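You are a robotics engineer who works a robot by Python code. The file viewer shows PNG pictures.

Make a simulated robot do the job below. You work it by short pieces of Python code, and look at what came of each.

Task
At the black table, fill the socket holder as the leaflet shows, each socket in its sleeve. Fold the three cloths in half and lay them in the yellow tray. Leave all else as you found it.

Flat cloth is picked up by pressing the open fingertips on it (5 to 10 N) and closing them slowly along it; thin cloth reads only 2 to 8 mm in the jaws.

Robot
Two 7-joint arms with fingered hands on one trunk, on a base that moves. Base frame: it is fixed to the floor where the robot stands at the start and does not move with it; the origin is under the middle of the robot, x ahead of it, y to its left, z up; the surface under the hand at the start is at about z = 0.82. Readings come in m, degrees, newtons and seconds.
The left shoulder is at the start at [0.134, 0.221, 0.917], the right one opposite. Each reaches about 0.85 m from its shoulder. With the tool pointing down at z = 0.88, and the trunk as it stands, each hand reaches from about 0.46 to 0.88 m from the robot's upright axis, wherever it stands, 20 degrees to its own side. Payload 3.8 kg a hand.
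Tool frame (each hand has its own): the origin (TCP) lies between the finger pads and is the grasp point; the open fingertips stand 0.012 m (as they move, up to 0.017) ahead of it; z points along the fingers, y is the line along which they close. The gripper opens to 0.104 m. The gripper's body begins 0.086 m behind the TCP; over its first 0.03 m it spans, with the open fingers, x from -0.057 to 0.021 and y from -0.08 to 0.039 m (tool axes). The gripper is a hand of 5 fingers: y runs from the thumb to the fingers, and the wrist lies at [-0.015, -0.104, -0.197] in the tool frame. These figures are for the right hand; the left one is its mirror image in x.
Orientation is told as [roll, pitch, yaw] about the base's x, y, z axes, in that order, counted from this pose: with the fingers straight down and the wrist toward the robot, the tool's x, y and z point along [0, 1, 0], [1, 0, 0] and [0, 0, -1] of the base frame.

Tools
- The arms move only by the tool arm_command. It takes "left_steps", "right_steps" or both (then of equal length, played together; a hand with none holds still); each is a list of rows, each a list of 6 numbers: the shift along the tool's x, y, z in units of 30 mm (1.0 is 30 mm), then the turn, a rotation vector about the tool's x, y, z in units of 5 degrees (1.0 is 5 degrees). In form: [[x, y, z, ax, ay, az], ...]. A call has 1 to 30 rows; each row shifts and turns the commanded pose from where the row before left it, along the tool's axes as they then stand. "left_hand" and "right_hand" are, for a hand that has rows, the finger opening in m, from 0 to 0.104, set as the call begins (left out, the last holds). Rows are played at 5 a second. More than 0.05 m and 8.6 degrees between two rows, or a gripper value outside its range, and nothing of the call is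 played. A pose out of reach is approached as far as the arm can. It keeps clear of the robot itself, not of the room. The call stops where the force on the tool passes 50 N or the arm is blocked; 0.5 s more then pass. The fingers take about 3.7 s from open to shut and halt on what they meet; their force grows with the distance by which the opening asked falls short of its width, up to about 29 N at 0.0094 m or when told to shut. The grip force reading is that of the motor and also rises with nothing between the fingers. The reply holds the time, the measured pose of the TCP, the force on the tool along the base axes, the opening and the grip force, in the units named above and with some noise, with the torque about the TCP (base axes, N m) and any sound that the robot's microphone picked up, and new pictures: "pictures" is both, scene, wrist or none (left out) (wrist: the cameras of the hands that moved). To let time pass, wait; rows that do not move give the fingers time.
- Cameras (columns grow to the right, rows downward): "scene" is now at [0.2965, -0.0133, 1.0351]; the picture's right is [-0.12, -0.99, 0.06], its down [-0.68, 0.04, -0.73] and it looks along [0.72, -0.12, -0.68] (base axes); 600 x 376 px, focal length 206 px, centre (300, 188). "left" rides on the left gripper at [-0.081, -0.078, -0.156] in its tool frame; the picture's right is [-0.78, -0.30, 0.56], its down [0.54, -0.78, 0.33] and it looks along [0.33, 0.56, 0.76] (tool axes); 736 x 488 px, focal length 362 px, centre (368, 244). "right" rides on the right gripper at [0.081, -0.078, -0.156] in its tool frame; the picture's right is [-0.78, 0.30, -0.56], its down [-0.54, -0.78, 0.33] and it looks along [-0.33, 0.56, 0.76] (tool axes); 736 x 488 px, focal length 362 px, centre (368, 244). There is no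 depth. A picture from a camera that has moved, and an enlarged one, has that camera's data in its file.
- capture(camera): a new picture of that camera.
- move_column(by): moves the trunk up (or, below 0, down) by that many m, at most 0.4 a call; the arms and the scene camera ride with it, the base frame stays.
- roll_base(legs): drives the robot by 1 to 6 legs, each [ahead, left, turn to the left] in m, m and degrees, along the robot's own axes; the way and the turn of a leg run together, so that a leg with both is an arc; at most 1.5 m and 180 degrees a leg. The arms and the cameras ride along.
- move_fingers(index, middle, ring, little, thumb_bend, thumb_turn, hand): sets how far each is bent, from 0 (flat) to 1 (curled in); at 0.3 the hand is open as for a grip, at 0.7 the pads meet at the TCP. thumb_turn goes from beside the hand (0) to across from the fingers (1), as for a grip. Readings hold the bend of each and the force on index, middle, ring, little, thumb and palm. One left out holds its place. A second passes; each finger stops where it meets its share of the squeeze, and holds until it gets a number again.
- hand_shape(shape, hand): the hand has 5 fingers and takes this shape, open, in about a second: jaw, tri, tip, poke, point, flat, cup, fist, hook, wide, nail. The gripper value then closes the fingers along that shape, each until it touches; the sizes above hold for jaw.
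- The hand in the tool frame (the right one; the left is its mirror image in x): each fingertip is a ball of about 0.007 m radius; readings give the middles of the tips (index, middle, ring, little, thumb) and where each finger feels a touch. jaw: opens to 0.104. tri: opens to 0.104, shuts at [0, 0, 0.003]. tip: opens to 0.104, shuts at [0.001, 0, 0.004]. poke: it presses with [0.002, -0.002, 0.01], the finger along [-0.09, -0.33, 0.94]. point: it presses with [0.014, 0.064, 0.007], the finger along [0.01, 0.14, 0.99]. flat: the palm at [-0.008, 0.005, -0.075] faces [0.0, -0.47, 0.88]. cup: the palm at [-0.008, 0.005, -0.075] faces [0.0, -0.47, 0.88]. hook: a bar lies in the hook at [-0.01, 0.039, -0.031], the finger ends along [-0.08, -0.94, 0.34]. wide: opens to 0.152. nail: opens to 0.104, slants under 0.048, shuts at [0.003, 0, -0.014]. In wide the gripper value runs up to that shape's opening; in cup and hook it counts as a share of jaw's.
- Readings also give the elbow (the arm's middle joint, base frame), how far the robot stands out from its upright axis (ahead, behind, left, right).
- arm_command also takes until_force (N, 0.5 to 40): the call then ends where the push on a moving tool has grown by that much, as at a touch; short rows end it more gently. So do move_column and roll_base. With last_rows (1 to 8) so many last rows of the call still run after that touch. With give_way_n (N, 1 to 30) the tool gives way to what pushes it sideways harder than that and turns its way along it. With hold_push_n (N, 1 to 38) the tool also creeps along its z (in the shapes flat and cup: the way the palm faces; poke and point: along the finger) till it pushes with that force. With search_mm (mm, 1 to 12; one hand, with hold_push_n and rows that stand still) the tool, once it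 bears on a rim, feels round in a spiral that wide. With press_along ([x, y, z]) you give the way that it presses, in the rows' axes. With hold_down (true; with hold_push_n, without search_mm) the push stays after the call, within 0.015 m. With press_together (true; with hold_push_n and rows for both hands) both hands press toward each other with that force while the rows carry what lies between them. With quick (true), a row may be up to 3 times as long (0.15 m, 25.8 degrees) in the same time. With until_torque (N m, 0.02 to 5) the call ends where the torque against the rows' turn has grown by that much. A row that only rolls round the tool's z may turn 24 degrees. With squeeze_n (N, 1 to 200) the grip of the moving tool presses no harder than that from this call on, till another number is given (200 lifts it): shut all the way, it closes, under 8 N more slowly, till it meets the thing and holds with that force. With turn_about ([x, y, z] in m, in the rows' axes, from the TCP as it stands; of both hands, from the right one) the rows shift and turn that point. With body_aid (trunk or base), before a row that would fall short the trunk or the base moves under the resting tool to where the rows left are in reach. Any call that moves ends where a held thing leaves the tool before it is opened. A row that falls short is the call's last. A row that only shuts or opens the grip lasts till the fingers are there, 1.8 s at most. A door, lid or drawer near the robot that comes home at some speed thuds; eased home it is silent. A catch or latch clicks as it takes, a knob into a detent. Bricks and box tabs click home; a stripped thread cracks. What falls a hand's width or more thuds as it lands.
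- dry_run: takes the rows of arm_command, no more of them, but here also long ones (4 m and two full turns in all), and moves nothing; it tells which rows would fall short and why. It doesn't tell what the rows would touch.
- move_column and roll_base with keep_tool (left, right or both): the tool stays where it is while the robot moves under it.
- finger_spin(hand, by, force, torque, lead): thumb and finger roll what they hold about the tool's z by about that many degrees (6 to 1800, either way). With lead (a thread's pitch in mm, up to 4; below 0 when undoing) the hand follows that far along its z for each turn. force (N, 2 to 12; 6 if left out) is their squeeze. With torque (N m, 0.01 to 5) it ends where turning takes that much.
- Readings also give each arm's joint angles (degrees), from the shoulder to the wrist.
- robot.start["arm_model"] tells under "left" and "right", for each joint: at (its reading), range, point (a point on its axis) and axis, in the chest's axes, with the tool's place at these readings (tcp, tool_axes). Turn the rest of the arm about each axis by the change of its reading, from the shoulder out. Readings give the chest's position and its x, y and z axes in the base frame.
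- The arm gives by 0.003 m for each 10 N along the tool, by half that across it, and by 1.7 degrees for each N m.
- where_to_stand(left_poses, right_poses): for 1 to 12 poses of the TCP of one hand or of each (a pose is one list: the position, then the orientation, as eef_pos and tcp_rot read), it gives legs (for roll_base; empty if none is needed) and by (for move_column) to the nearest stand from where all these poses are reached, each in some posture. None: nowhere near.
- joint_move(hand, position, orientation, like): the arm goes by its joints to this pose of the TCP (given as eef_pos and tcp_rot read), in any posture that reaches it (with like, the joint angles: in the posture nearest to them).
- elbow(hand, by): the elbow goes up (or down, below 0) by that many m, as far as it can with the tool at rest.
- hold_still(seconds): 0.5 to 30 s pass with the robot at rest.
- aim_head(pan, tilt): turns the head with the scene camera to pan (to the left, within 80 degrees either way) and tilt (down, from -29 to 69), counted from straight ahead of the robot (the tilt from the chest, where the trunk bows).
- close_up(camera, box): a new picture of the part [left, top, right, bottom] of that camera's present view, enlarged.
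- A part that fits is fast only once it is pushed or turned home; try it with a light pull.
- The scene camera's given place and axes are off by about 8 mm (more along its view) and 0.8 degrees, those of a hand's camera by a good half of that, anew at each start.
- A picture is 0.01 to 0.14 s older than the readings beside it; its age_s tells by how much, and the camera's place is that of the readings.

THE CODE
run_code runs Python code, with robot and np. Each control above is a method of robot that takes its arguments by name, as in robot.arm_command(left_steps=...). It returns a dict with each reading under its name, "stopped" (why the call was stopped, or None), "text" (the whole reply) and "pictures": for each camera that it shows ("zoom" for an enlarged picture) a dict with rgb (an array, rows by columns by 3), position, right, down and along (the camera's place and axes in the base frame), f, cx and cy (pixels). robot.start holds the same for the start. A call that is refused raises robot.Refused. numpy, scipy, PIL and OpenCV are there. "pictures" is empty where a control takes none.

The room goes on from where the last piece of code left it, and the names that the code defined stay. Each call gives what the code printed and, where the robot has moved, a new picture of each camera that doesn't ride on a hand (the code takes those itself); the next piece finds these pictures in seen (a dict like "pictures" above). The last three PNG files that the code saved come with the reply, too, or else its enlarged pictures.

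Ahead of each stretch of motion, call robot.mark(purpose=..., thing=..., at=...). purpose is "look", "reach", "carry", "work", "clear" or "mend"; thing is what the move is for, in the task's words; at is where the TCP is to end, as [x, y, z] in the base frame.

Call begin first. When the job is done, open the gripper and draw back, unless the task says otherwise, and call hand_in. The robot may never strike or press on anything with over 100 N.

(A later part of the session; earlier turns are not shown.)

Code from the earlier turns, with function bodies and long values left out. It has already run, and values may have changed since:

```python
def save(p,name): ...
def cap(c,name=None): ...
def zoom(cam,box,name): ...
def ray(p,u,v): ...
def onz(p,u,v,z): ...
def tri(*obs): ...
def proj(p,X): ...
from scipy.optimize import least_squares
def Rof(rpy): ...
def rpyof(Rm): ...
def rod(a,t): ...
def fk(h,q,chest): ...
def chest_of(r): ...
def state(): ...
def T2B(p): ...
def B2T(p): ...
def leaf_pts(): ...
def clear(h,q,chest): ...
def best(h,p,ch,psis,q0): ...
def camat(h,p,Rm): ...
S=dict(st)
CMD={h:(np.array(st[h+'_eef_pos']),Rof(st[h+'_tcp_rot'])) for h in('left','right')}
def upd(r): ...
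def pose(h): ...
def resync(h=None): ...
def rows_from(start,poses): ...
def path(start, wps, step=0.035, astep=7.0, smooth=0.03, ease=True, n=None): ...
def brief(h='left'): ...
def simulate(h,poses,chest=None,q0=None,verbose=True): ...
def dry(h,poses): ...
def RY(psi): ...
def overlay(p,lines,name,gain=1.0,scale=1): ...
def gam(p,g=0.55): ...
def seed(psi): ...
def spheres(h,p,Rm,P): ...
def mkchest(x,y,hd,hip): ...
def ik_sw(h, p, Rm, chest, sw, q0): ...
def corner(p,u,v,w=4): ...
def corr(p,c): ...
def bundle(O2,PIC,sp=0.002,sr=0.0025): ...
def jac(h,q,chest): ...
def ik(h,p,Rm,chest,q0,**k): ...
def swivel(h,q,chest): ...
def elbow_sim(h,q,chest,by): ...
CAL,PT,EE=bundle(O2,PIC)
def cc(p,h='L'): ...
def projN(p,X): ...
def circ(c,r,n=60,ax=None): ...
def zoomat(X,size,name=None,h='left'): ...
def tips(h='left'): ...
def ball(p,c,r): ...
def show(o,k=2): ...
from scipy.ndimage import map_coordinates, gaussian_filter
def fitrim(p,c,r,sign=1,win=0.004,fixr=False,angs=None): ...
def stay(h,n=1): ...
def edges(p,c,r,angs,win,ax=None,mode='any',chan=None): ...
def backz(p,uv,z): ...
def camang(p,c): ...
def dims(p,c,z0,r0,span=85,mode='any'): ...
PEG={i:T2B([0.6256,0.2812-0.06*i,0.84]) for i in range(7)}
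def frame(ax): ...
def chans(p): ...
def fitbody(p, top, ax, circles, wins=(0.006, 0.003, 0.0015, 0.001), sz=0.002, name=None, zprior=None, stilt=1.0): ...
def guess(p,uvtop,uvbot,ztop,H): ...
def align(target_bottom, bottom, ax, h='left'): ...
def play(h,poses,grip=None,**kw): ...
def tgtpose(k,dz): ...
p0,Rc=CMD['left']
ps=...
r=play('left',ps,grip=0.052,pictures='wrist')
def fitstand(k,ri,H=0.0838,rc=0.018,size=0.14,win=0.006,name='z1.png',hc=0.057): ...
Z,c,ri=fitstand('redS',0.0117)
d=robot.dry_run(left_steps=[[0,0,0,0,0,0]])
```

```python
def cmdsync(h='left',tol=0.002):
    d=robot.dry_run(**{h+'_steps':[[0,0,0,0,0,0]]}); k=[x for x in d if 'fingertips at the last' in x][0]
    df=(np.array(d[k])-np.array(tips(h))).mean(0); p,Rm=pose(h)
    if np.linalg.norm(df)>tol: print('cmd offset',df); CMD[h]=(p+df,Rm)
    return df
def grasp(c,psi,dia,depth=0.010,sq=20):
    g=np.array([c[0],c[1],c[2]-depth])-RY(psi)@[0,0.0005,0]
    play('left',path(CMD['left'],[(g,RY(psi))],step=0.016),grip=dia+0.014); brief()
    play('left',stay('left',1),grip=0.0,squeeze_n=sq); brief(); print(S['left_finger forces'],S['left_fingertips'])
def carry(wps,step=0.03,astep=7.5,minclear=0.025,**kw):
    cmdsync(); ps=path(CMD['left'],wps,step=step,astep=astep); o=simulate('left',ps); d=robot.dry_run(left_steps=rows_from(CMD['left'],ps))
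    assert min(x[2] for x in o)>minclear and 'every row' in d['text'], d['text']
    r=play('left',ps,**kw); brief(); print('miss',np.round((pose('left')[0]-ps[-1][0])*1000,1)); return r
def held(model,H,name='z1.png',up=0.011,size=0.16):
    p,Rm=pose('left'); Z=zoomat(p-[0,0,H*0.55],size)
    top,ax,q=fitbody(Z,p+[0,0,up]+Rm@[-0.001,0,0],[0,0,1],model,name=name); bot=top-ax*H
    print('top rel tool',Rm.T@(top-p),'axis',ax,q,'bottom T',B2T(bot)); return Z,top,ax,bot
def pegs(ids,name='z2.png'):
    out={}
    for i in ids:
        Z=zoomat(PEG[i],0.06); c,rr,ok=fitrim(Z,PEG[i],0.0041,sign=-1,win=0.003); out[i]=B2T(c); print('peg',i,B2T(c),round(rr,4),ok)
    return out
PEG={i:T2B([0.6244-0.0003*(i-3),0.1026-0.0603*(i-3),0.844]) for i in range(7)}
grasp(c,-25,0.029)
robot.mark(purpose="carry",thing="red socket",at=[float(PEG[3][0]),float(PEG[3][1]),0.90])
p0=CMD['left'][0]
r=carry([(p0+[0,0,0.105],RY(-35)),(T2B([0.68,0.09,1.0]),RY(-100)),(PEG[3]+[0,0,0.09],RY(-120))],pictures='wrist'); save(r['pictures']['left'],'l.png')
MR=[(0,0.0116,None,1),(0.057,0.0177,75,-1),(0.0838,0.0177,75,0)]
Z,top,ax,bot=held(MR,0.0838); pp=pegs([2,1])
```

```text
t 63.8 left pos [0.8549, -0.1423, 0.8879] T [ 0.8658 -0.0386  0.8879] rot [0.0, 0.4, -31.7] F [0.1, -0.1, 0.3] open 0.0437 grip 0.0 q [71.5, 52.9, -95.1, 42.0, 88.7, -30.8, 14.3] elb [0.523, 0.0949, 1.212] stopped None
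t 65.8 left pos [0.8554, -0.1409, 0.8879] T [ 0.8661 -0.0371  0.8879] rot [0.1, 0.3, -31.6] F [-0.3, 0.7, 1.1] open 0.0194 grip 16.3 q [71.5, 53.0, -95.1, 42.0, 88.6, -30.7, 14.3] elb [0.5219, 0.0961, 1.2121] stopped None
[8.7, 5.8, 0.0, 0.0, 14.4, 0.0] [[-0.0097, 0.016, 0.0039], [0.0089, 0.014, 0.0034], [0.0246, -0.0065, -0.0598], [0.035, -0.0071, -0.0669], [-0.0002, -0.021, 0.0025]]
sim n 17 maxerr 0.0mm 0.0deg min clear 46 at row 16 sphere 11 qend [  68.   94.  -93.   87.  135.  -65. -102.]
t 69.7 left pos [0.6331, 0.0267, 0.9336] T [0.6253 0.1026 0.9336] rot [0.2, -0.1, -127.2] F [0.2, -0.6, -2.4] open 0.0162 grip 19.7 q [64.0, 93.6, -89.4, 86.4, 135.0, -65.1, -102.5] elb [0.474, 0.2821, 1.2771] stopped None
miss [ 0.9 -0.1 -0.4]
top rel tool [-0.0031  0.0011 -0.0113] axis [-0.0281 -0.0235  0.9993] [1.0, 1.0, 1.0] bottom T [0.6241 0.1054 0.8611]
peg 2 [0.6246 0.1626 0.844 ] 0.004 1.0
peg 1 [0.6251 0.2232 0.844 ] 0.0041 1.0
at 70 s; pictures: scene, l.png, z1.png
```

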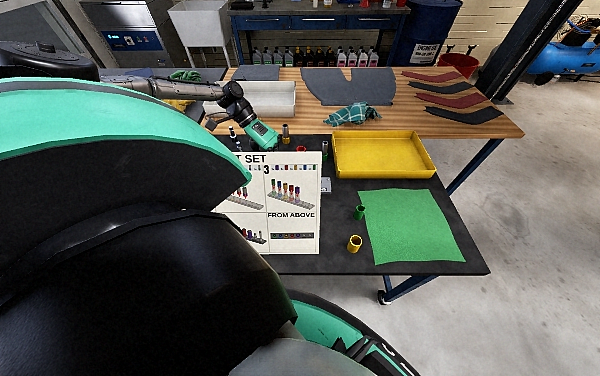

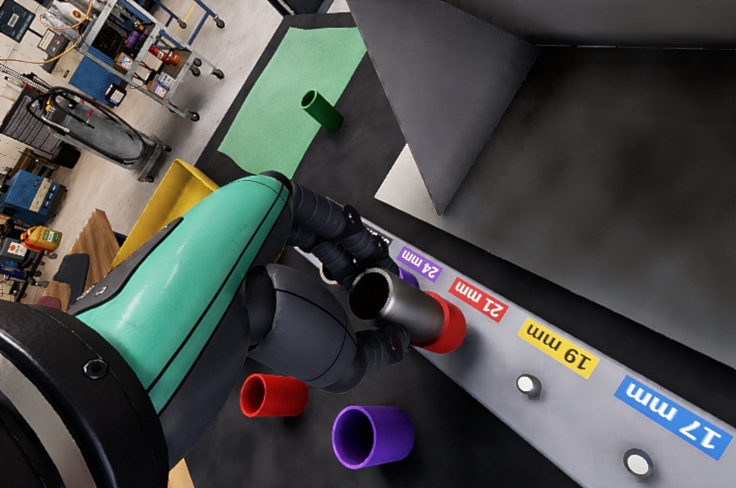

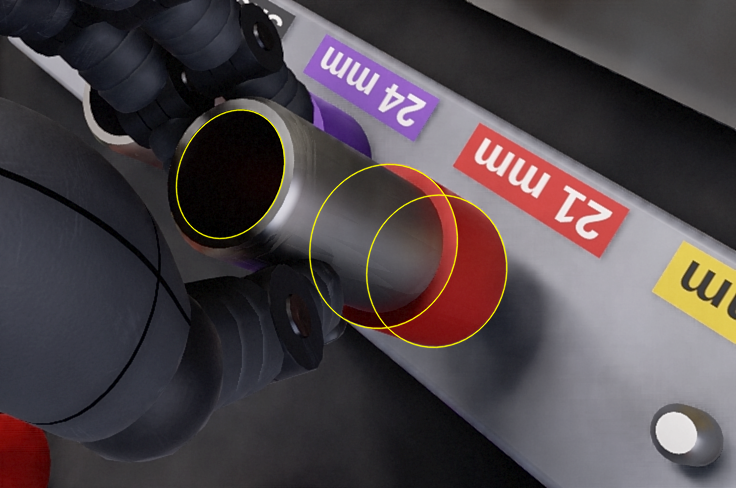

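```python
def insert(tT,bot,ax,z_start,z_end,f=9,dz=0.0045):
    pn,Rn=align(T2B([tT[0],tT[1],z_start]),bot,ax); off=pn[2]-z_start
    n=int(np.ceil((z_start-z_end)/dz))
    ps=path(CMD['left'],[(pn,Rn)],step=0.005,astep=1.5,ease=False)+[(pn-[0,0,dz*k],Rn) for k in range(1,n+1)]
    r=play('left',ps,until_force=f); brief(); print('bottom z',S['left_eef_pos'][2]-off); return r
r=insert((0.6240,0.1024),bot,ax,0.850,0.822)
Z,top,ax,bot=held(MR,0.0838)
```

```text
t 72.3 left pos [0.635, 0.0249, 0.9024] T [0.6274 0.101  0.9024] rot [-0.3, -2.0, -127.2] F [-0.9, 0.4, 0.1] open 0.017 grip 20.2 q [61.1, 89.3, -91.3, 80.6, 139.8, -63.8, -108.1] elb [0.484, 0.2671, 1.265] stopped stopped in row 10 (left hand): the force on the tool changed by as much as was asked; the commanded pose now lies on the row's line, as far along as the tool got
bottom z 0.8299161133175984
top rel tool [-0.0023  0.0017 -0.0119] axis [ 0.0083 -0.0196  0.9998] [1.0, 0.97, 1.0] bottom T [0.624  0.1025 0.8306]
at 72 s; pictures: scene, z1.png
```

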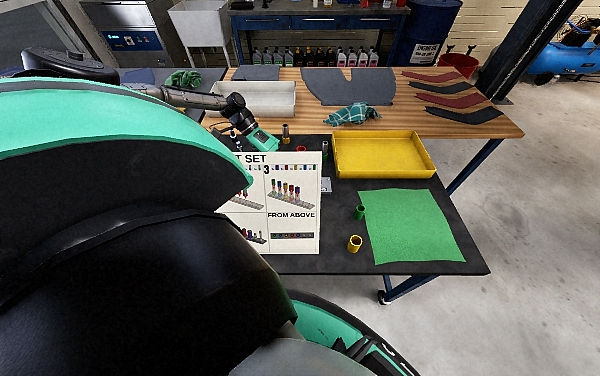

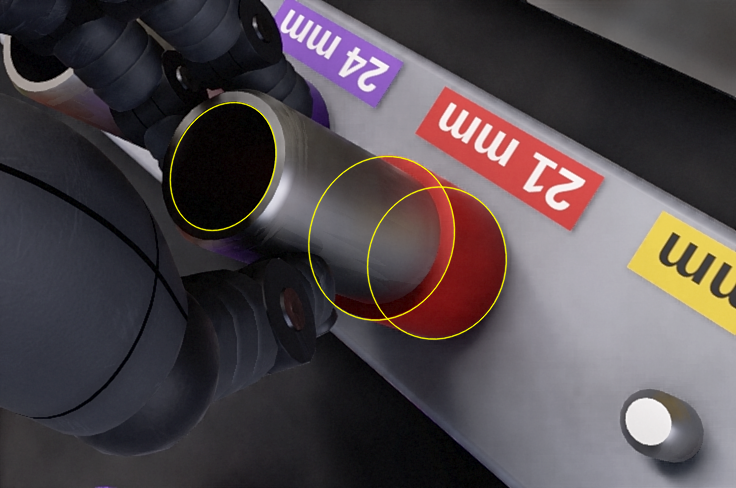

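```python
def release(op,thing):
    p0=CMD['left'][0]; robot.mark(purpose="clear",thing=thing,at=[float(p0[0]),float(p0[1]),float(p0[2]+0.06)])
    play('left',stay('left',1),grip=op); brief(); print(S['left_finger forces']); cmdsync()
def mk(purpose,thing,at): robot.mark(purpose=purpose,thing=thing,at=[round(float(x),4) for x in at])
release(0.036,'red socket')
mk('reach','yellow socket',tgtpose('yelS',-0.01)); p0=CMD['left'][0]
r=carry([(p0+[0,0,0.065],RY(-120)),(T2B([0.74,0.08,1.0]),RY(-70)),(tgtpose('yelS',0.04),RY(-20))],pictures='wrist'); save(r['pictures']['left'],'l.png')
Z,c,ri=fitstand('yelS',0.0105,rc=0.0165)
print(dims(Z,c,c[2]-0.057,0.0165,span=70,mode='down'),dims(Z,c,c[2]-0.0838,0.0165,span=70))
```

```text
t 73.8 left pos [0.6345, 0.0252, 0.9015] T [0.6269 0.1012 0.9015] rot [-0.2, -2.0, -127.2] F [0.0, 0.7, 0.4] open 0.0397 grip 0.0 q [60.9, 89.4, -91.3, 80.7, 139.9, -63.7, -108.3] elb [0.484, 0.2671, 1.265] stopped None
[0.1, 0.8, 0.1, 0.0, 0.0, 0.0]
sim n 17 maxerr 0.0mm 0.0deg min clear 50 at row 0 sphere 11 qend [ 70.  68. -86.  53.  84. -36.  14.]
t 78.0 left pos [0.8794, -0.0488, 0.9365] T [0.8789 0.0572 0.9365] rot [-0.3, 0.1, -26.6] F [0.1, 0.3, 0.3] open 0.0373 grip 0.1 q [69.2, 68.0, -85.0, 52.7, 84.5, -36.0, 14.1] elb [0.5208, 0.1691, 1.2321] stopped None
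miss [ 0.1  0.8 -0.4]
yelS top [ 0.8809 -0.0471  0.8969] T [0.8801 0.0591 0.8969] moved [1.6 2.5 0. ] ri 0.0106 1.0
(np.float64(0.842), np.float64(0.0174), 0.7) (np.float64(0.8112), np.float64(0.0159), 0.725)
at 78 s; pictures: scene, l.png, z1.png
```

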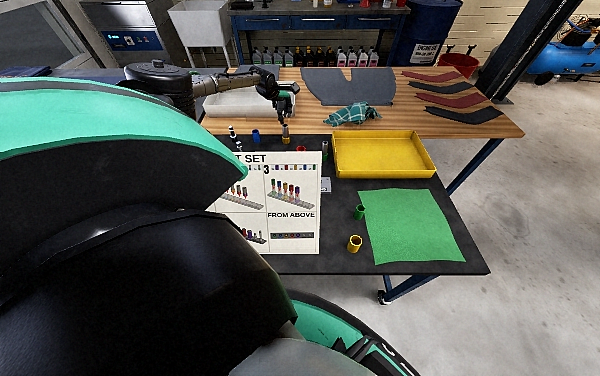

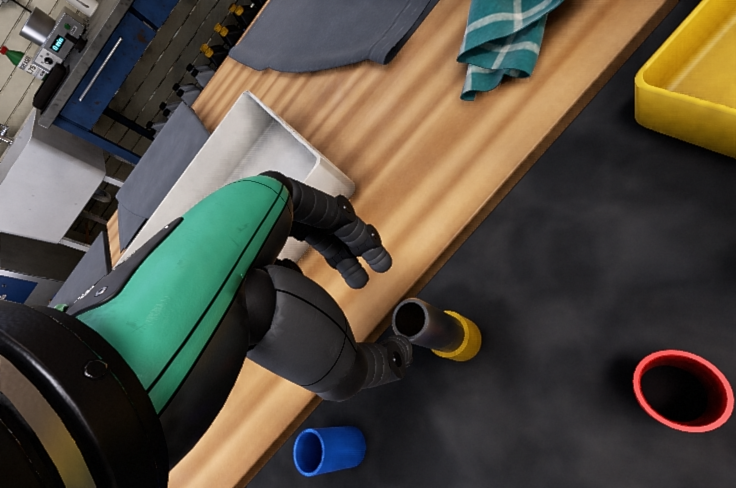

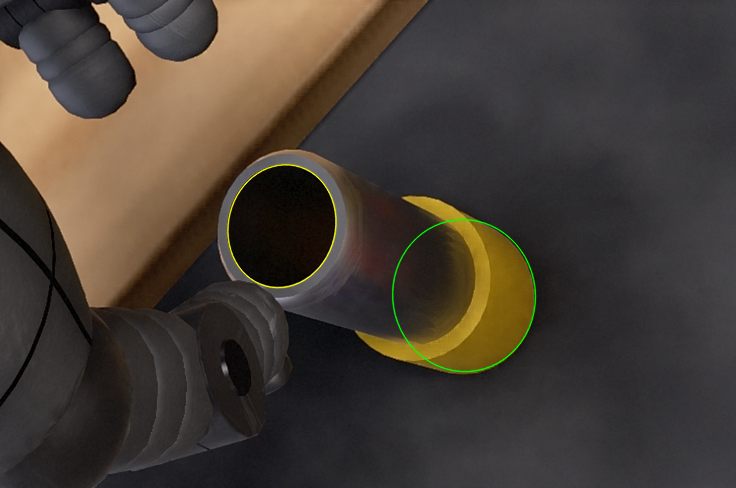

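```python
grasp(c,-20,0.027)
mk('carry','yellow socket',PEG[2]+[0,0,0.058]); p0=CMD['left'][0]
r=carry([(p0+[0,0,0.105],RY(-32)),(T2B([0.68,0.15,1.02]),RY(-105)),(PEG[2]+[0,0,0.09],RY(-128))],pictures='wrist'); save(r['pictures']['left'],'l.png')
MY=[(0,0.0106,None,1),(0.057,0.0166,75,-1),(0.0838,0.0166,75,0)]
Z,top,ax,bot=held(MY,0.0838); pp=pegs([1,0])
```

```text
t 79.4 left pos [0.8804, -0.0465, 0.8869] T [0.8796 0.0596 0.8869] rot [0.2, 0.2, -27.2] F [0.2, -0.3, 0.4] open 0.0405 grip 0.1 q [63.2, 62.2, -83.3, 43.8, 89.4, -31.1, 7.7] elb [0.519, 0.147, 1.2079] stopped None
t 81.5 left pos [0.8801, -0.0462, 0.8869] T [0.8793 0.0599 0.8869] rot [0.2, 0.2, -27.2] F [0.3, 0.3, 0.3] open 0.0205 grip 13.8 q [63.2, 62.3, -83.4, 43.9, 89.4, -31.1, 7.8] elb [0.519, 0.147, 1.2079] stopped None
[5.7, 4.6, 0.1, 0.0, 10.1, 0.1] [[-0.0089, 0.0147, 0.0044], [0.0083, 0.011, 0.0024], [0.0249, -0.0076, -0.0598], [0.0354, -0.0068, -0.0656], [-0.0003, -0.0201, 0.0019]]
sim n 18 maxerr 0.0mm 0.0deg min clear 52 at row 17 sphere 2 qend [  58.   96.  -86.   81.  137.  -73. -116.]
t 85.5 left pos [0.6399, 0.0857, 0.9326] T [0.625  0.162  0.9326] rot [0.3, 0.3, -134.8] F [0.6, -0.1, -2.2] open 0.0159 grip 19.7 q [58.3, 96.1, -86.5, 81.5, 136.7, -72.6, -115.6] elb [0.4679, 0.29, 1.285] stopped None
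miss [ 0.2 -1.  -1.4]
top rel tool [-0.0046 -0.0036 -0.0191] axis [ 0.0009 -0.0165  0.9999] [0.77, 1.0, 1.0] bottom T [0.6232 0.1689 0.8679]
peg 1 [0.624  0.2229 0.844 ] 0.0041 1.0
peg 0 [0.6247 0.2837 0.844 ] 0.0041 1.0
at 86 s; pictures: scene, l.png, z1.png
```

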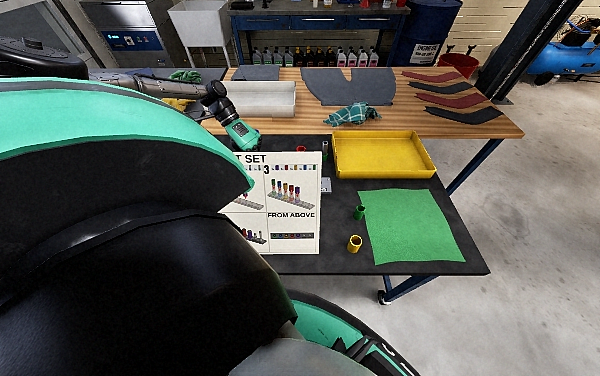

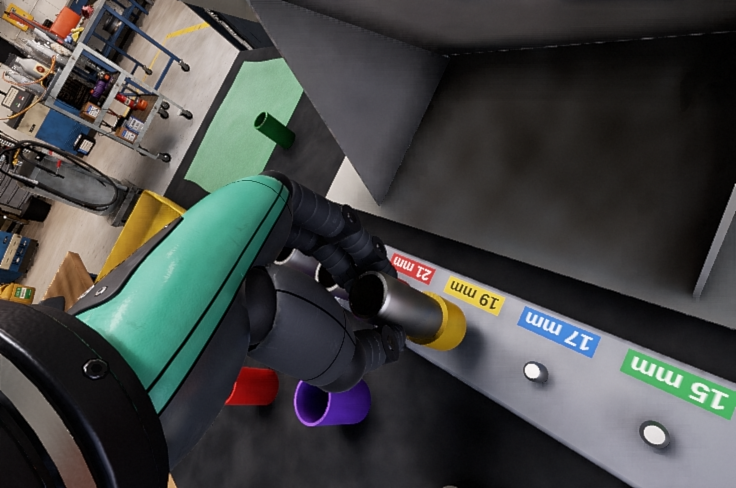

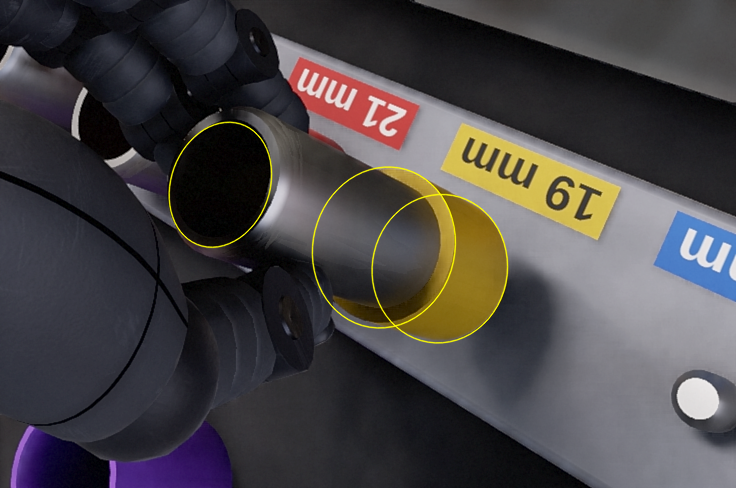

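```python
def fitbody(p,top,ax,circles,wins=(0.006,0.003,0.0015,0.001),name=None,stilt=1.0,sr=0.0005):
    G=chans(p); z0=top[2]; r0=np.array([c[1] for c in circles]); ur=sorted(set(r0)); idx=[ur.index(r) for r in r0]; ur=np.array(ur)
    x=np.array([top[0],top[1],ax[0]/ax[2],ax[1]/ax[2],*ur],float)
    for win in wins:
        data=[]; F=frame([x[2],x[3],1])
        for (h,_,span,mode),i in zip(circles,idx):
            r=x[4+i]; c=np.array([x[0],x[1],z0])-F[:,2]*h; a=camang(p,c)
            t=np.radians(np.arange(0,360,7.5) if span is None else a+np.linspace(*(span if isinstance(span,tuple) else (-span,span)),36))
            D=np.stack([np.cos(t),np.sin(t),0*t],1)@F.T; dr=np.linspace(-win,win,61)
            uv=projN(p,c+D[:,None,:]*(r+dr)[None,:,None])-0.5
            pr=np.stack([map_coordinates(g,[uv[...,1],uv[...,0]],order=1,mode='nearest') for g in G],-1); gr=np.gradient(pr,axis=1)
            s=np.linalg.norm(gr,axis=-1) if mode==0 else mode*gr.sum(-1)
            j=s.argmax(1); E=uv[np.arange(len(t)),j]+0.5; w=np.clip(s.max(1)/np.percentile(s.max(1),60),0,1)
            data.append((h,i,np.array([ray(p,*e)[1] for e in E]),w,E))
        o=np.array(p['position'])
        def f(y):
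            n=np.array([y[2],y[3],1]); n/=np.linalg.norm(n); e=[]
            for h,i,d,w,E in data:
                c=np.array([y[0],y[1],z0])-n*h; X=o+d*(((c-o)@n)/(d@n))[:,None]; e.append((np.linalg.norm(X-c,axis=1)-y[4+i])*w/0.0002)
            return np.concatenate(e+[np.repeat((y[4:]-ur)/sr/3,9),y[2:4]/stilt])
        s=least_squares(f,x,loss='cauchy',x_scale=[.001,.001,.02,.02]+[.001]*len(ur)); x=s.x
    n=np.array([x[2],x[3],1]); n/=np.linalg.norm(n); k=0; q=[]; T=np.array([x[0],x[1],z0])
    for d in data: m=len(d[3]); q.append(round(float((abs(s.fun[k:k+m])<2).mean()),2)); k+=m
    if name: overlay(gam(p,0.6),[(circ(T-n*c[0],x[4+i],ax=n),(255,255,0)) for c,i in zip(circles,idx)],name)
    return T,n,(q,np.round(x[4:]*1000,1).tolist())
def tipcenter():
    t=np.array(S['left_fingertips'])[[0,1,4],:2]; A=2*(t[1:]-t[0]); b=(t[1:]**2).sum(1)-(t[0]**2).sum(); c=np.linalg.solve(A,b); return c,np.linalg.norm(t[0]-c)
print(tipcenter())
Z,top,ax,bot=held(MY,0.0838,up=0.0115)
```

```text
(array([-0.0027, -0.0014]), np.float64(0.01722220634220142))
top rel tool [-0.001   0.0005 -0.0115] axis [ 0.0015 -0.0475  0.9989] ([0.83, 1.0, 0.97], [11.5, 16.7]) bottom T [0.6232 0.1661 0.8604]
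at 86 s; pictures: z1.png
```

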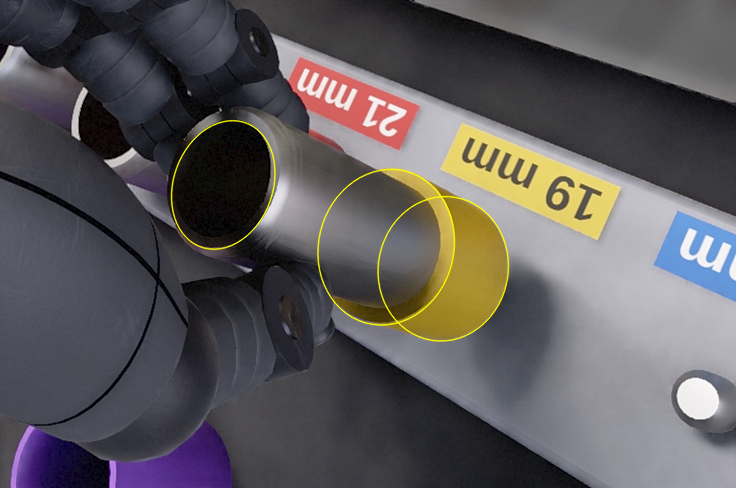

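```python
def unb(ax): a=np.array(ax)+[0,0.015,0]; return a/np.linalg.norm(a)
r=insert((0.6236,0.1626),bot,unb(ax),0.850,0.822)
Z,top,ax,bot=held(MY,0.0838,up=0.012)
```

```text
t 88.1 left pos [0.6401, 0.0838, 0.901] T [0.6254 0.1601 0.901 ] rot [1.4, -1.3, -134.8] F [0.5, -0.5, 0.0] open 0.0159 grip 20.3 q [55.8, 92.8, -89.1, 77.3, 141.1, -69.9, -121.5] elb [0.4761, 0.2799, 1.274] stopped stopped in row 10 (left hand): the force on the tool changed by as much as was asked; the commanded pose now lies on the row's line, as far along as the tool got
bottom z 0.8286851724239079
top rel tool [-0.0003  0.0005 -0.012 ] axis [ 0.0143 -0.0179  0.9997] ([0.83, 0.97, 1.0], [11.8, 16.9]) bottom T [0.6234 0.1616 0.8292]
at 88 s; pictures: scene, z1.png
```

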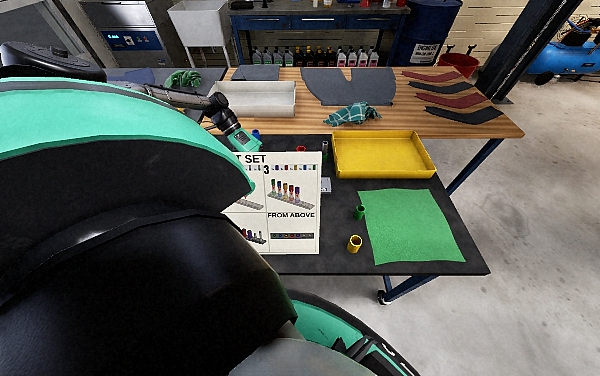

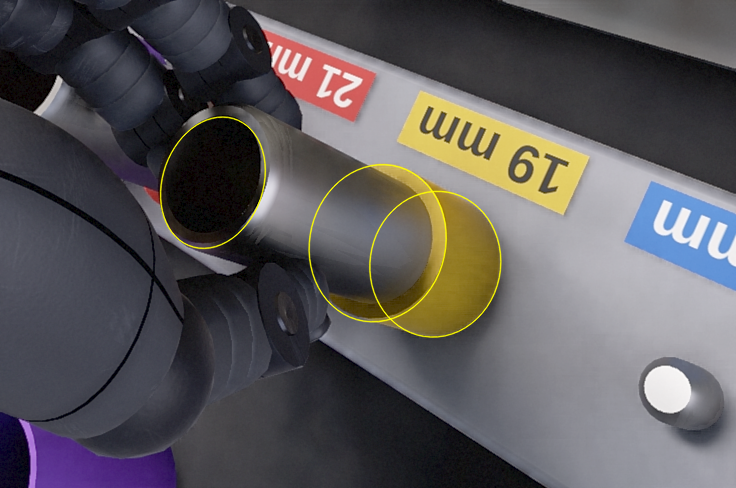

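```python
release(0.033,'yellow socket')
PT['blueS']=np.array([0.801,0.241,0.8975])
mk('reach','blue socket',tgtpose('blueS',-0.01)); p0=CMD['left'][0]
r=carry([(p0+[0,0,0.085],RY(-122)),(T2B([0.70,0.28,1.0]),RY(-70)),(tgtpose('blueS',0.04),RY(-30))],pictures='wrist'); save(r['pictures']['left'],'l.png')
Z,c,ri=fitstand('blueS',0.0094,rc=0.0153)
print(dims(Z,c,c[2]-0.057,0.0153,span=60,mode='down'),dims(Z,c,c[2]-0.0838,0.0153,span=60))
```

```text
t 89.7 left pos [0.6396, 0.0842, 0.9009] T [0.6249 0.1604 0.9009] rot [1.4, -1.2, -134.8] F [-0.1, -0.3, 0.1] open 0.0343 grip 0.2 q [55.7, 92.8, -89.2, 77.3, 141.1, -69.8, -121.5] elb [0.4761, 0.2799, 1.274] stopped None
[0.0, 0.0, 0.0, 0.0, 0.1, 0.1]
sim n 17 maxerr 0.0mm 0.0deg min clear 52 at row 0 sphere 2 qend [ 54. 104. -96.  67. 158. -30. -62.]
t 93.5 left pos [0.8009, 0.2415, 0.9377] T [0.7661 0.336  0.9377] rot [-0.1, -0.3, -36.7] F [0.1, 0.1, -0.1] open 0.0343 grip 0.0 q [71.6, 104.8, -106.7, 66.7, 146.9, -31.2, -56.0] elb [0.4363, 0.325, 1.2909] stopped None
miss [-0.1  0.5  0.2]
blueS top [0.8001 0.2403 0.8975] T [0.7654 0.3347 0.8975] moved [-0.9 -0.7  0. ] ri 0.0093 1.0
(np.float64(0.8372), np.float64(0.0144), 0.725) (np.float64(0.8087), np.float64(0.0139), 0.65)
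at 94 s; pictures: scene, l.png, z1.png
```

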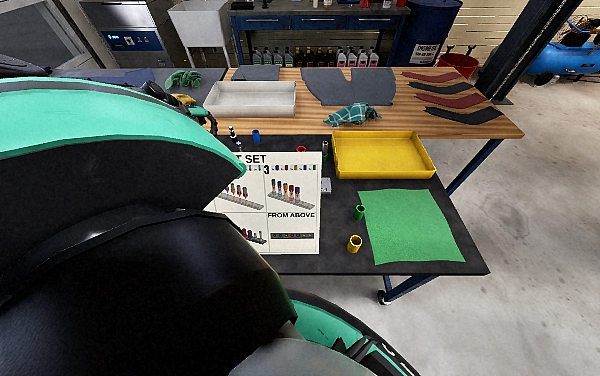

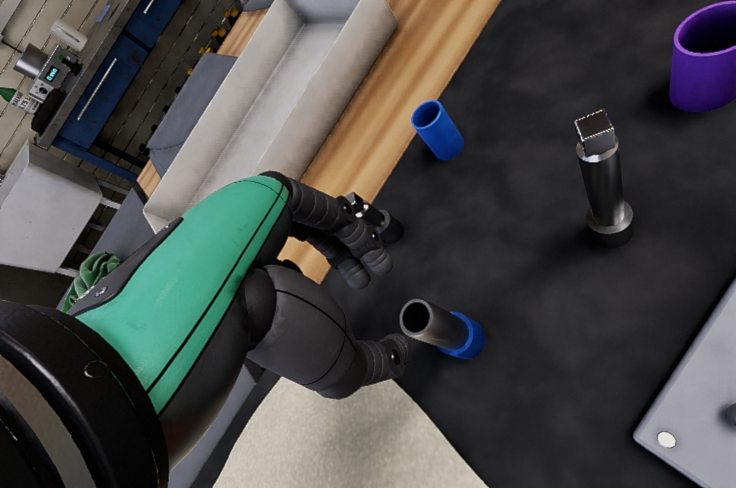

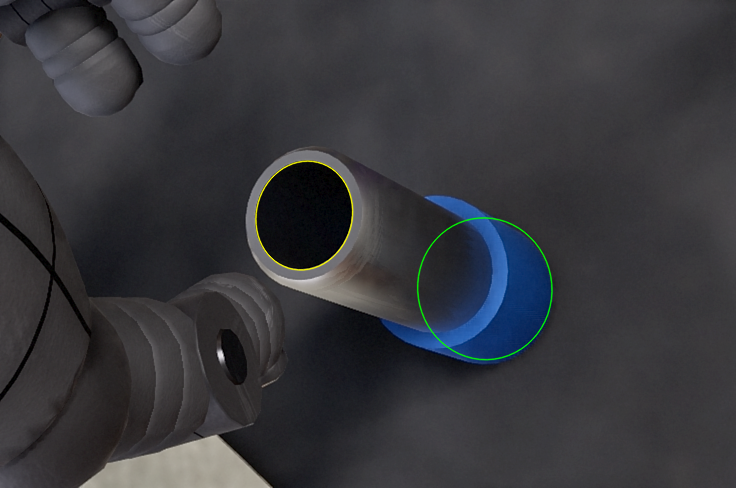

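```python
for psi in(-30,-20,-10,0):
    print(psi); show(simulate('left',path(CMD['left'],[(c-[0,0,0.01],RY(psi))],step=0.016),verbose=False),2)
```

```text
-30
   e0 c86/18 sw34 [72, 104, -108, 66, 148, -31, -57]
   e0 c70/18 sw38 [76, 101, -116, 63, 157, -29, -64]
   e0 c61/18 sw41 [78, 98, -122, 61, 163, -28, -69]
   e0 c61/18 sw41 [78, 98, -122, 61, 163, -28, -69]
-20
   e0 c86/18 sw34 [71, 104, -108, 67, 147, -29, -55]
   e0 c69/18 sw39 [70, 102, -112, 67, 150, -23, -52]
   e0 c59/18 sw41 [70, 100, -114, 67, 152, -19, -50]
   e0 c59/18 sw41 [70, 100, -114, 67, 152, -19, -50]
-10
   e0 c86/17 sw35 [70, 104, -107, 68, 146, -28, -53]
   e0 c67/17 sw41 [62, 103, -105, 71, 142, -17, -37]
   e0 c59/17 sw45 [52, 101, -100, 72, 136, -11, -22]
   e0 c59/17 sw45 [52, 101, -100, 72, 136, -11, -22]
0
   e0 c86/17 sw35 [70, 105, -106, 68, 146, -28, -52]
   e0 c72/17 sw41 [57, 104, -100, 73, 137, -16, -29]
   e0 c67/17 sw52 [24, 102, -78, 76, 112, -6, 14]
   e0 c67/17 sw56 [12, 102, -69, 76, 102, -5, 29]
at 94 s; pictures: none, as the robot has not moved
```

```python
grasp(c,-22,0.0245)
mk('carry','blue socket',PEG[1]+[0,0,0.058]); p0=CMD['left'][0]
r=carry([(p0+[0,0,0.085],RY(-35)),(T2B([0.66,0.28,0.99]),RY(-105)),(PEG[1]+[0,0,0.09],RY(-128))],pictures='wrist'); save(r['pictures']['left'],'l.png')
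MB=[(0,0.0093,None,1),(0.057,0.0155,75,-1),(0.0838,0.0155,75,0)]
Z,top,ax,bot=held(MB,0.0838,up=0.0115); pp=pegs([0]); print(tipcenter())
```

```text
t 94.9 left pos [0.7994, 0.2403, 0.8873] T [0.7647 0.3346 0.8873] rot [-0.1, 0.1, -29.3] F [0.0, -0.2, 0.2] open 0.0375 grip 0.1 q [73.8, 100.6, -116.5, 66.0, 152.5, -21.6, -53.3] elb [0.4481, 0.3128, 1.276] stopped None
t 96.9 left pos [0.7995, 0.2408, 0.8876] T [0.7648 0.3351 0.8876] rot [0.0, 0.1, -29.3] F [0.0, 0.4, 0.4] open 0.0154 grip 14.3 q [73.8, 100.7, -116.4, 66.0, 152.5, -21.6, -53.3] elb [0.4481, 0.3128, 1.276] stopped None
[7.7, 4.9, 0.1, 0.0, 12.1, 0.0] [[-0.0085, 0.0132, 0.004], [0.0089, 0.01, 0.0038], [0.0237, -0.0067, -0.0606], [0.0356, -0.0066, -0.066], [0.0013, -0.0173, 0.002]]
sim n 17 maxerr 0.0mm 0.0deg min clear 53 at row 16 sphere 2 qend [  78.  100. -106.   76.  135.  -79. -122.]
t 100.7 left pos [0.6479, 0.146, 0.9327] T [0.6257 0.2228 0.9327] rot [-0.1, 0.1, -134.9] F [0.3, -0.2, -2.1] open 0.0132 grip 19.9 q [77.3, 99.6, -105.0, 75.9, 135.4, -79.2, -121.9] elb [0.4541, 0.3059, 1.2779] stopped None
miss [ 0.6 -0.5 -1.3]
top rel tool [-0.0014  0.     -0.0115] axis [-0.0268 -0.0281  0.9992] ([0.88, 1.0, 0.97], [10.2, 15.3]) bottom T [0.6265 0.2262 0.8605]
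peg 0 [0.6233 0.2829 0.844 ] 0.0041 1.0
(array([-0.0031, -0.0009]), np.float64(0.016534271840611528))
at 101 s; pictures: scene, l.png, z1.png
```

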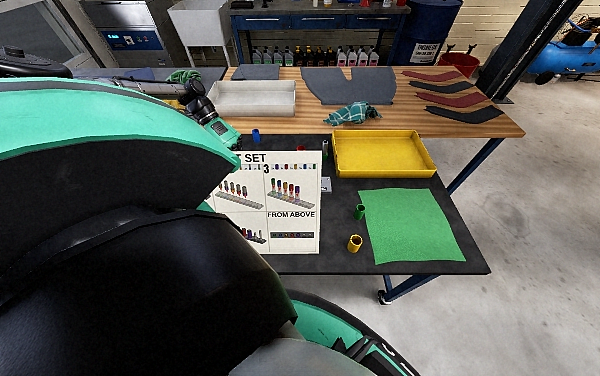

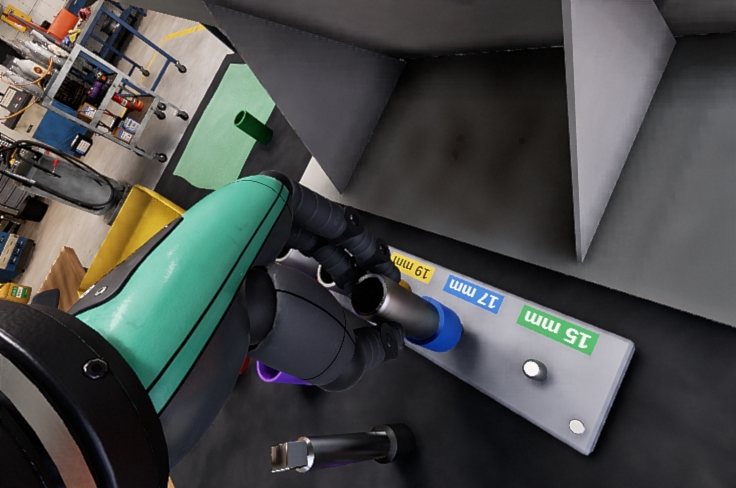

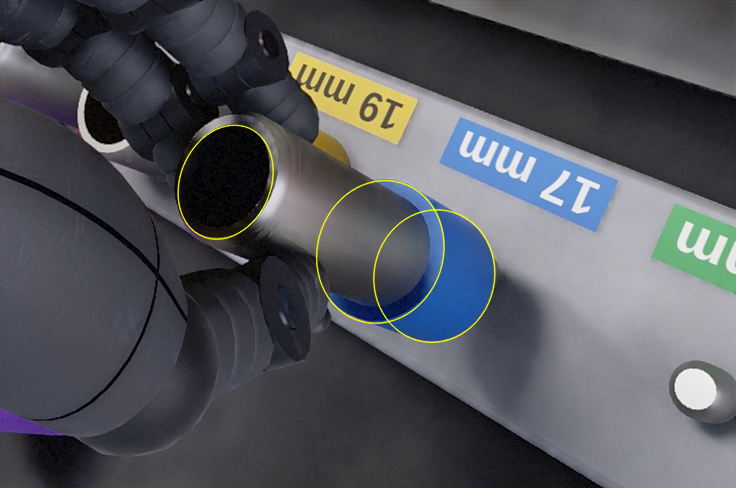

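```python
r=insert((0.6229,0.2224),bot,unb(ax),0.850,0.822)
Z,top,ax,bot=held(MB,0.0838,up=0.012)
```

```text
t 103.2 left pos [0.6467, 0.1428, 0.9021] T [0.6249 0.2195 0.9021] rot [-0.6, -1.3, -134.9] F [0.6, -0.1, -0.3] open 0.0132 grip 19.5 q [74.6, 95.1, -108.8, 71.3, 140.7, -76.8, -126.5] elb [0.467, 0.291, 1.27] stopped stopped in row 10 (left hand): the force on the tool changed by as much as was asked; the commanded pose now lies on the row's line, as far along as the tool got
bottom z 0.8298211754592006
top rel tool [-0.0012 -0.001  -0.012 ] axis [ 0.0161 -0.014   0.9998] ([0.83, 1.0, 1.0], [10.5, 15.6]) bottom T [0.6233 0.2221 0.8303]
at 103 s; pictures: scene, z1.png
```

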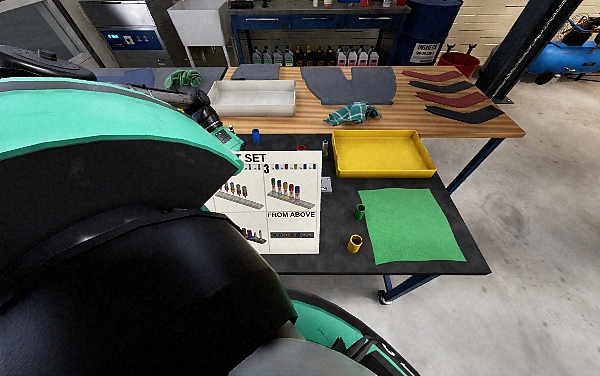

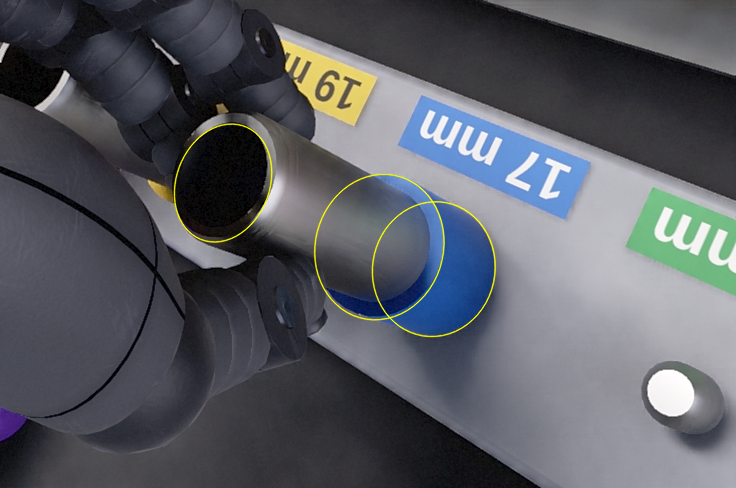

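```python
release(0.031,'blue socket')
PT['grnS'][2]=0.8975
mk('reach','green socket',tgtpose('grnS',-0.01)); p0=CMD['left'][0]
r=carry([(p0+[0,0,0.08],RY(-125)),(T2B([0.71,0.02,0.99]),RY(-90)),(tgtpose('grnS',0.04),RY(-65))],pictures='wrist',step=0.035); save(r['pictures']['left'],'l.png')
Z,c,ri=fitstand('grnS',0.0082,rc=0.0143)
```

```text
t 104.5 left pos [0.6455, 0.1427, 0.9022] T [0.6237 0.2192 0.9022] rot [-0.6, -1.3, -134.9] F [0.5, -0.2, 0.0] open 0.0313 grip 0.0 q [74.6, 95.3, -108.8, 71.5, 140.6, -76.6, -126.4] elb [0.4669, 0.291, 1.271] stopped None
[0.0, 0.1, 0.0, 0.0, 0.0, 0.0]
sim n 14 maxerr 0.0mm 0.0deg min clear 52 at row 0 sphere 2 qend [  81.   64. -100.   67.  112.  -36.  -29.]
t 107.9 left pos [0.7505, -0.1934, 0.9375] T [ 0.7683 -0.1018  0.9375] rot [-0.1, -0.2, -71.9] F [-0.1, 0.1, 0.0] open 0.0316 grip 0.1 q [80.8, 64.0, -99.8, 66.8, 111.8, -35.6, -29.3] elb [0.5273, 0.145, 1.2449] stopped None
miss [0.6 0.6 0. ]
grnS top [ 0.7514 -0.1937  0.8975] T [ 0.7692 -0.1021  0.8975] moved [1.5 0.3 0. ] ri 0.0082 1.0
at 108 s; pictures: scene, l.png, z1.png
```

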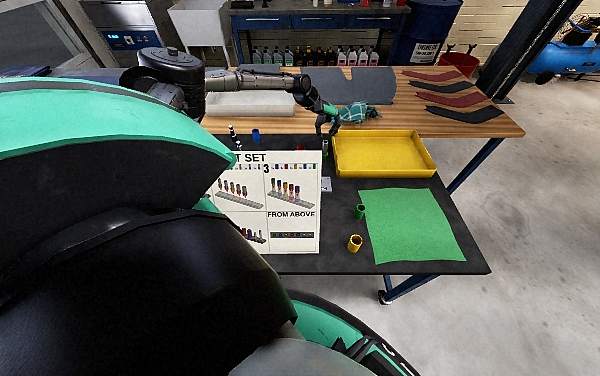

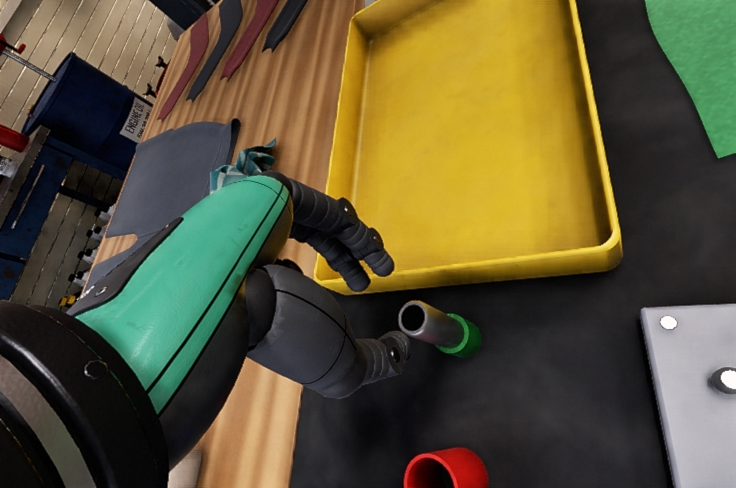

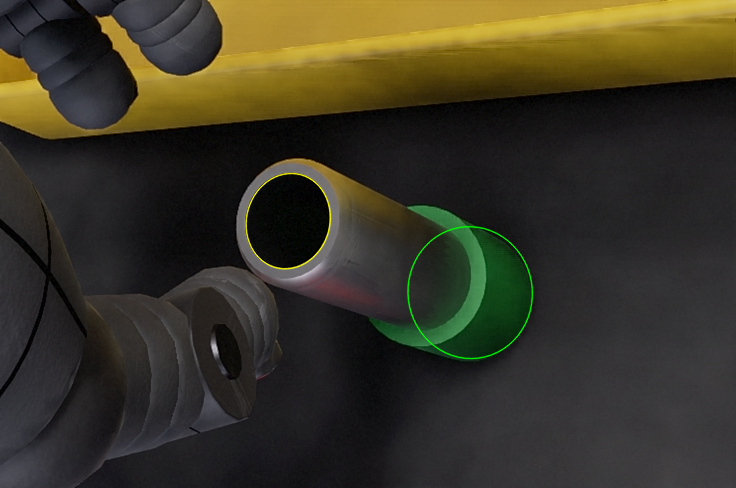

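```python
LT1=cc(r['pictures']['left'])
grasp(c,-65,0.022)
PEG[0]=T2B([0.6227,0.2823,0.844])
mk('carry','green socket',PEG[0]+[0,0,0.058]); p0=CMD['left'][0]
r=carry([(p0+[0,0,0.12],RY(-72)),(T2B([0.655,0.17,1.035]),RY(-112)),(T2B([0.628,0.275,1.02]),RY(-125)),(PEG[0]+[0,0,0.09],RY(-128))],step=0.035,pictures='wrist'); save(r['pictures']['left'],'l.png')
MG=[(0,0.0082,None,1),(0.057,0.0143,75,-1),(0.0838,0.0143,75,0)]
Z,top,ax,bot=held(MG,0.0838,up=0.0115); print(tipcenter())
```

```text
t 109.3 left pos [0.7511, -0.1933, 0.8876] T [ 0.7689 -0.1017  0.8876] rot [0.0, -0.2, -72.0] F [-0.1, -0.1, 0.0] open 0.0354 grip 0.0 q [72.9, 59.8, -96.8, 60.4, 116.3, -31.9, -36.1] elb [0.525, 0.1281, 1.2197] stopped None
t 111.5 left pos [0.7511, -0.1931, 0.8875] T [ 0.7689 -0.1015  0.8875] rot [0.1, -0.2, -72.0] F [0.1, 0.0, 0.1] open 0.0146 grip 14.4 q [72.9, 59.9, -96.8, 60.4, 116.2, -31.9, -36.1] elb [0.525, 0.1281, 1.2197] stopped None
[7.8, 4.2, 0.0, 0.0, 11.5, 0.0] [[-0.009, 0.014, 0.0042], [0.0102, 0.0081, 0.0031], [0.025, -0.0066, -0.0599], [0.036, -0.0065, -0.0671], [0.0009, -0.0159, 0.0017]]
sim n 19 maxerr 0.0mm 0.0deg min clear 50 at row 18 sphere 2 qend [  81.  102. -110.   69.  136.  -84. -129.]
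t 115.8 left pos [0.6511, 0.2051, 0.9362] T [0.6217 0.2818 0.9362] rot [-0.3, -0.1, -134.7] F [0.2, 0.0, -2.2] open 0.0081 grip 20.1 q [81.6, 102.4, -110.0, 69.6, 135.2, -84.7, -128.7] elb [0.4432, 0.3168, 1.2761] stopped None
miss [-1.  -0.3  2.2]
top rel tool [-0.0066  0.0077 -0.0115] axis [-0.1591 -0.0404  0.9864] ([0.52, 0.69, 1.0], [9.8, 13.8]) bottom T [0.6247 0.2847 0.865 ]
(array([-0.0033,  0.0011]), np.float64(0.014043370412891457))
at 116 s; pictures: scene, l.png, z1.png
```

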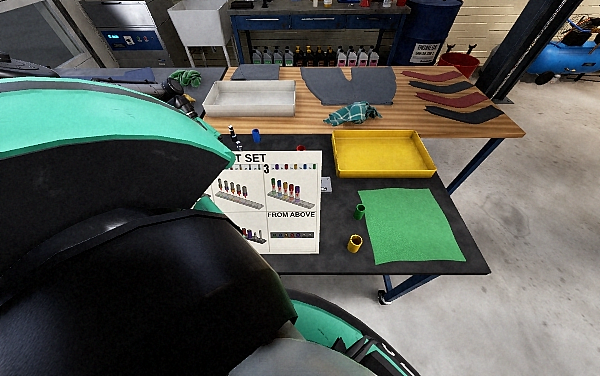

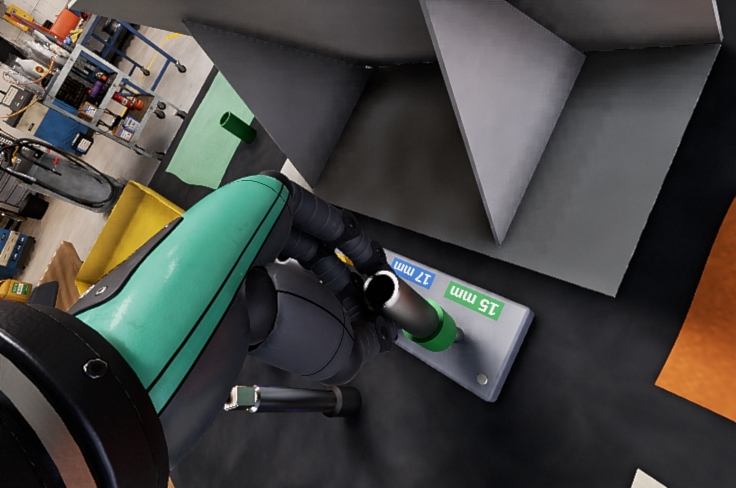

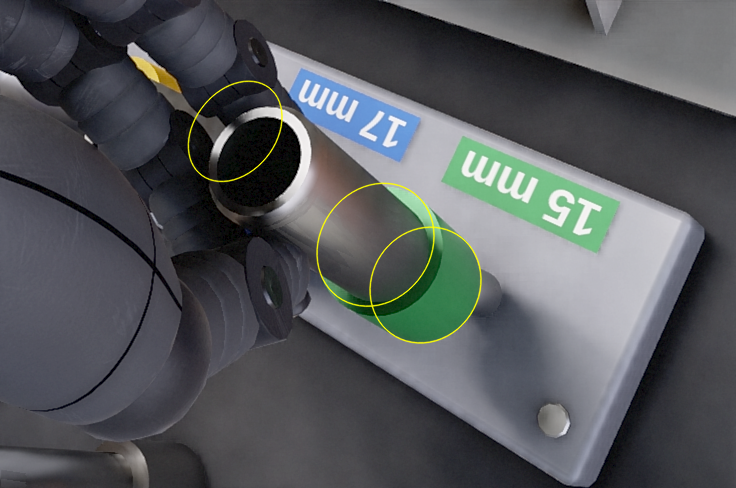

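```python
print(S['left_fingertips'],S['left_finger forces'])
p,Rm=pose('left')
for up in(0.009,0.012,0.015):
    t0,a0=guess(Z,(260,163),(426,285),p[2]+up,0.0838)
    top,ax,q=fitbody(Z,t0,a0,MG,wins=(0.002,0.0015,0.001),name='z1.png'); bot=top-ax*0.0838; print(up,Rm.T@(top-p),ax,q,B2T(bot))
```

```text
[[-0.0083, 0.0142, 0.0044], [0.0102, -0.0027, -0.0015], [0.0244, -0.0034, -0.0664], [0.0371, -0.0057, -0.0702], [0.0023, -0.0118, 0.0021]] [14.2, 0.0, 0.1, 0.0, 14.8, 0.0]
0.009 [-0.0079  0.0011 -0.009 ] [-0.112   0.0531  0.9923] ([1.0, 0.75, 1.0], [8.2, 14.2]) [0.6247 0.2825 0.862 ]
0.012 [-0.0093 -0.0006 -0.012 ] [-0.11    0.0623  0.992 ] ([1.0, 0.75, 1.0], [8.0, 14.0]) [0.6245 0.2839 0.8651]
0.015 [-0.0108 -0.0023 -0.0149] [-0.1077  0.0712  0.9916] ([1.0, 0.75, 1.0], [7.8, 13.8]) [0.6244 0.2853 0.8681]
at 116 s; pictures: z1.png
```

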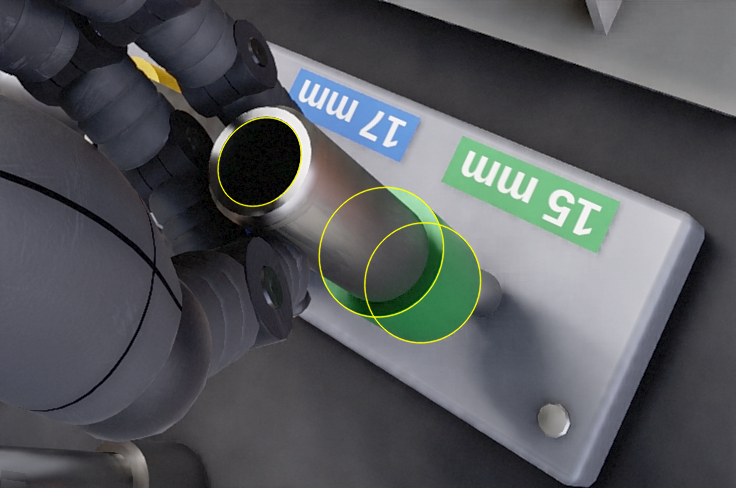

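```python
t0,a0=guess(Z,(260,163),(426,285),p[2]+0.009,0.0838)
top,ax,q=fitbody(Z,t0,a0,MG,wins=(0.002,0.0015,0.001)); bot=top-ax*0.0838; rel=Rm.T@(top-p); axr=Rm.T@ax
pn,Rn=align(T2B([0.6227,0.2823,0.853]),bot,unb(ax))
r=carry([(pn,Rn)],step=0.006,astep=2.5)
def held2(model,H,rel,axr,name='z1.png',size=0.16,wins=(0.003,0.0015,0.001)):
    p,Rm=pose('left'); Z=zoomat(p-[0,0,H*0.55],size)
    top,ax,q=fitbody(Z,p+Rm@rel,Rm@axr,model,name=name,wins=wins); bot=top-ax*H
    print('top rel tool',Rm.T@(top-p),'axis',ax,q,'bottom T',B2T(bot)); return Z,top,ax,bot
Z,top,ax,bot=held2(MG,0.0838,rel,axr); print(S['left_fingertips'],S['left_finger forces'])
```

```text
sim n 5 maxerr 0.0mm 0.0deg min clear 52 at row 0 sphere 2 qend [  80.   93. -113.   59.  138.  -90. -128.]
t 117.3 left pos [0.6574, 0.2001, 0.9269] T [0.6286 0.2776 0.9269] rot [-7.5, -1.5, -134.5] F [-0.2, 0.2, -1.7] open 0.0073 grip 20.7 q [79.6, 93.7, -112.3, 59.8, 137.9, -89.7, -127.1] elb [0.4711, 0.2851, 1.2669] stopped None
miss [-0.  -0.   0.1]
top rel tool [-0.0086  0.001  -0.0089] axis [-0.0177  0.0144  0.9997] ([1.0, 1.0, 1.0], [8.2, 14.1]) bottom T [0.6239 0.2806 0.8531]
[[-0.0083, 0.0142, 0.0044], [0.0102, -0.0027, -0.0015], [0.0244, -0.0034, -0.0664], [0.0371, -0.0057, -0.0702], [0.0023, -0.0132, 0.0017]] [14.3, 0.1, 0.0, 0.0, 14.9, 0.1]
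at 117 s; pictures: scene, z1.png
```

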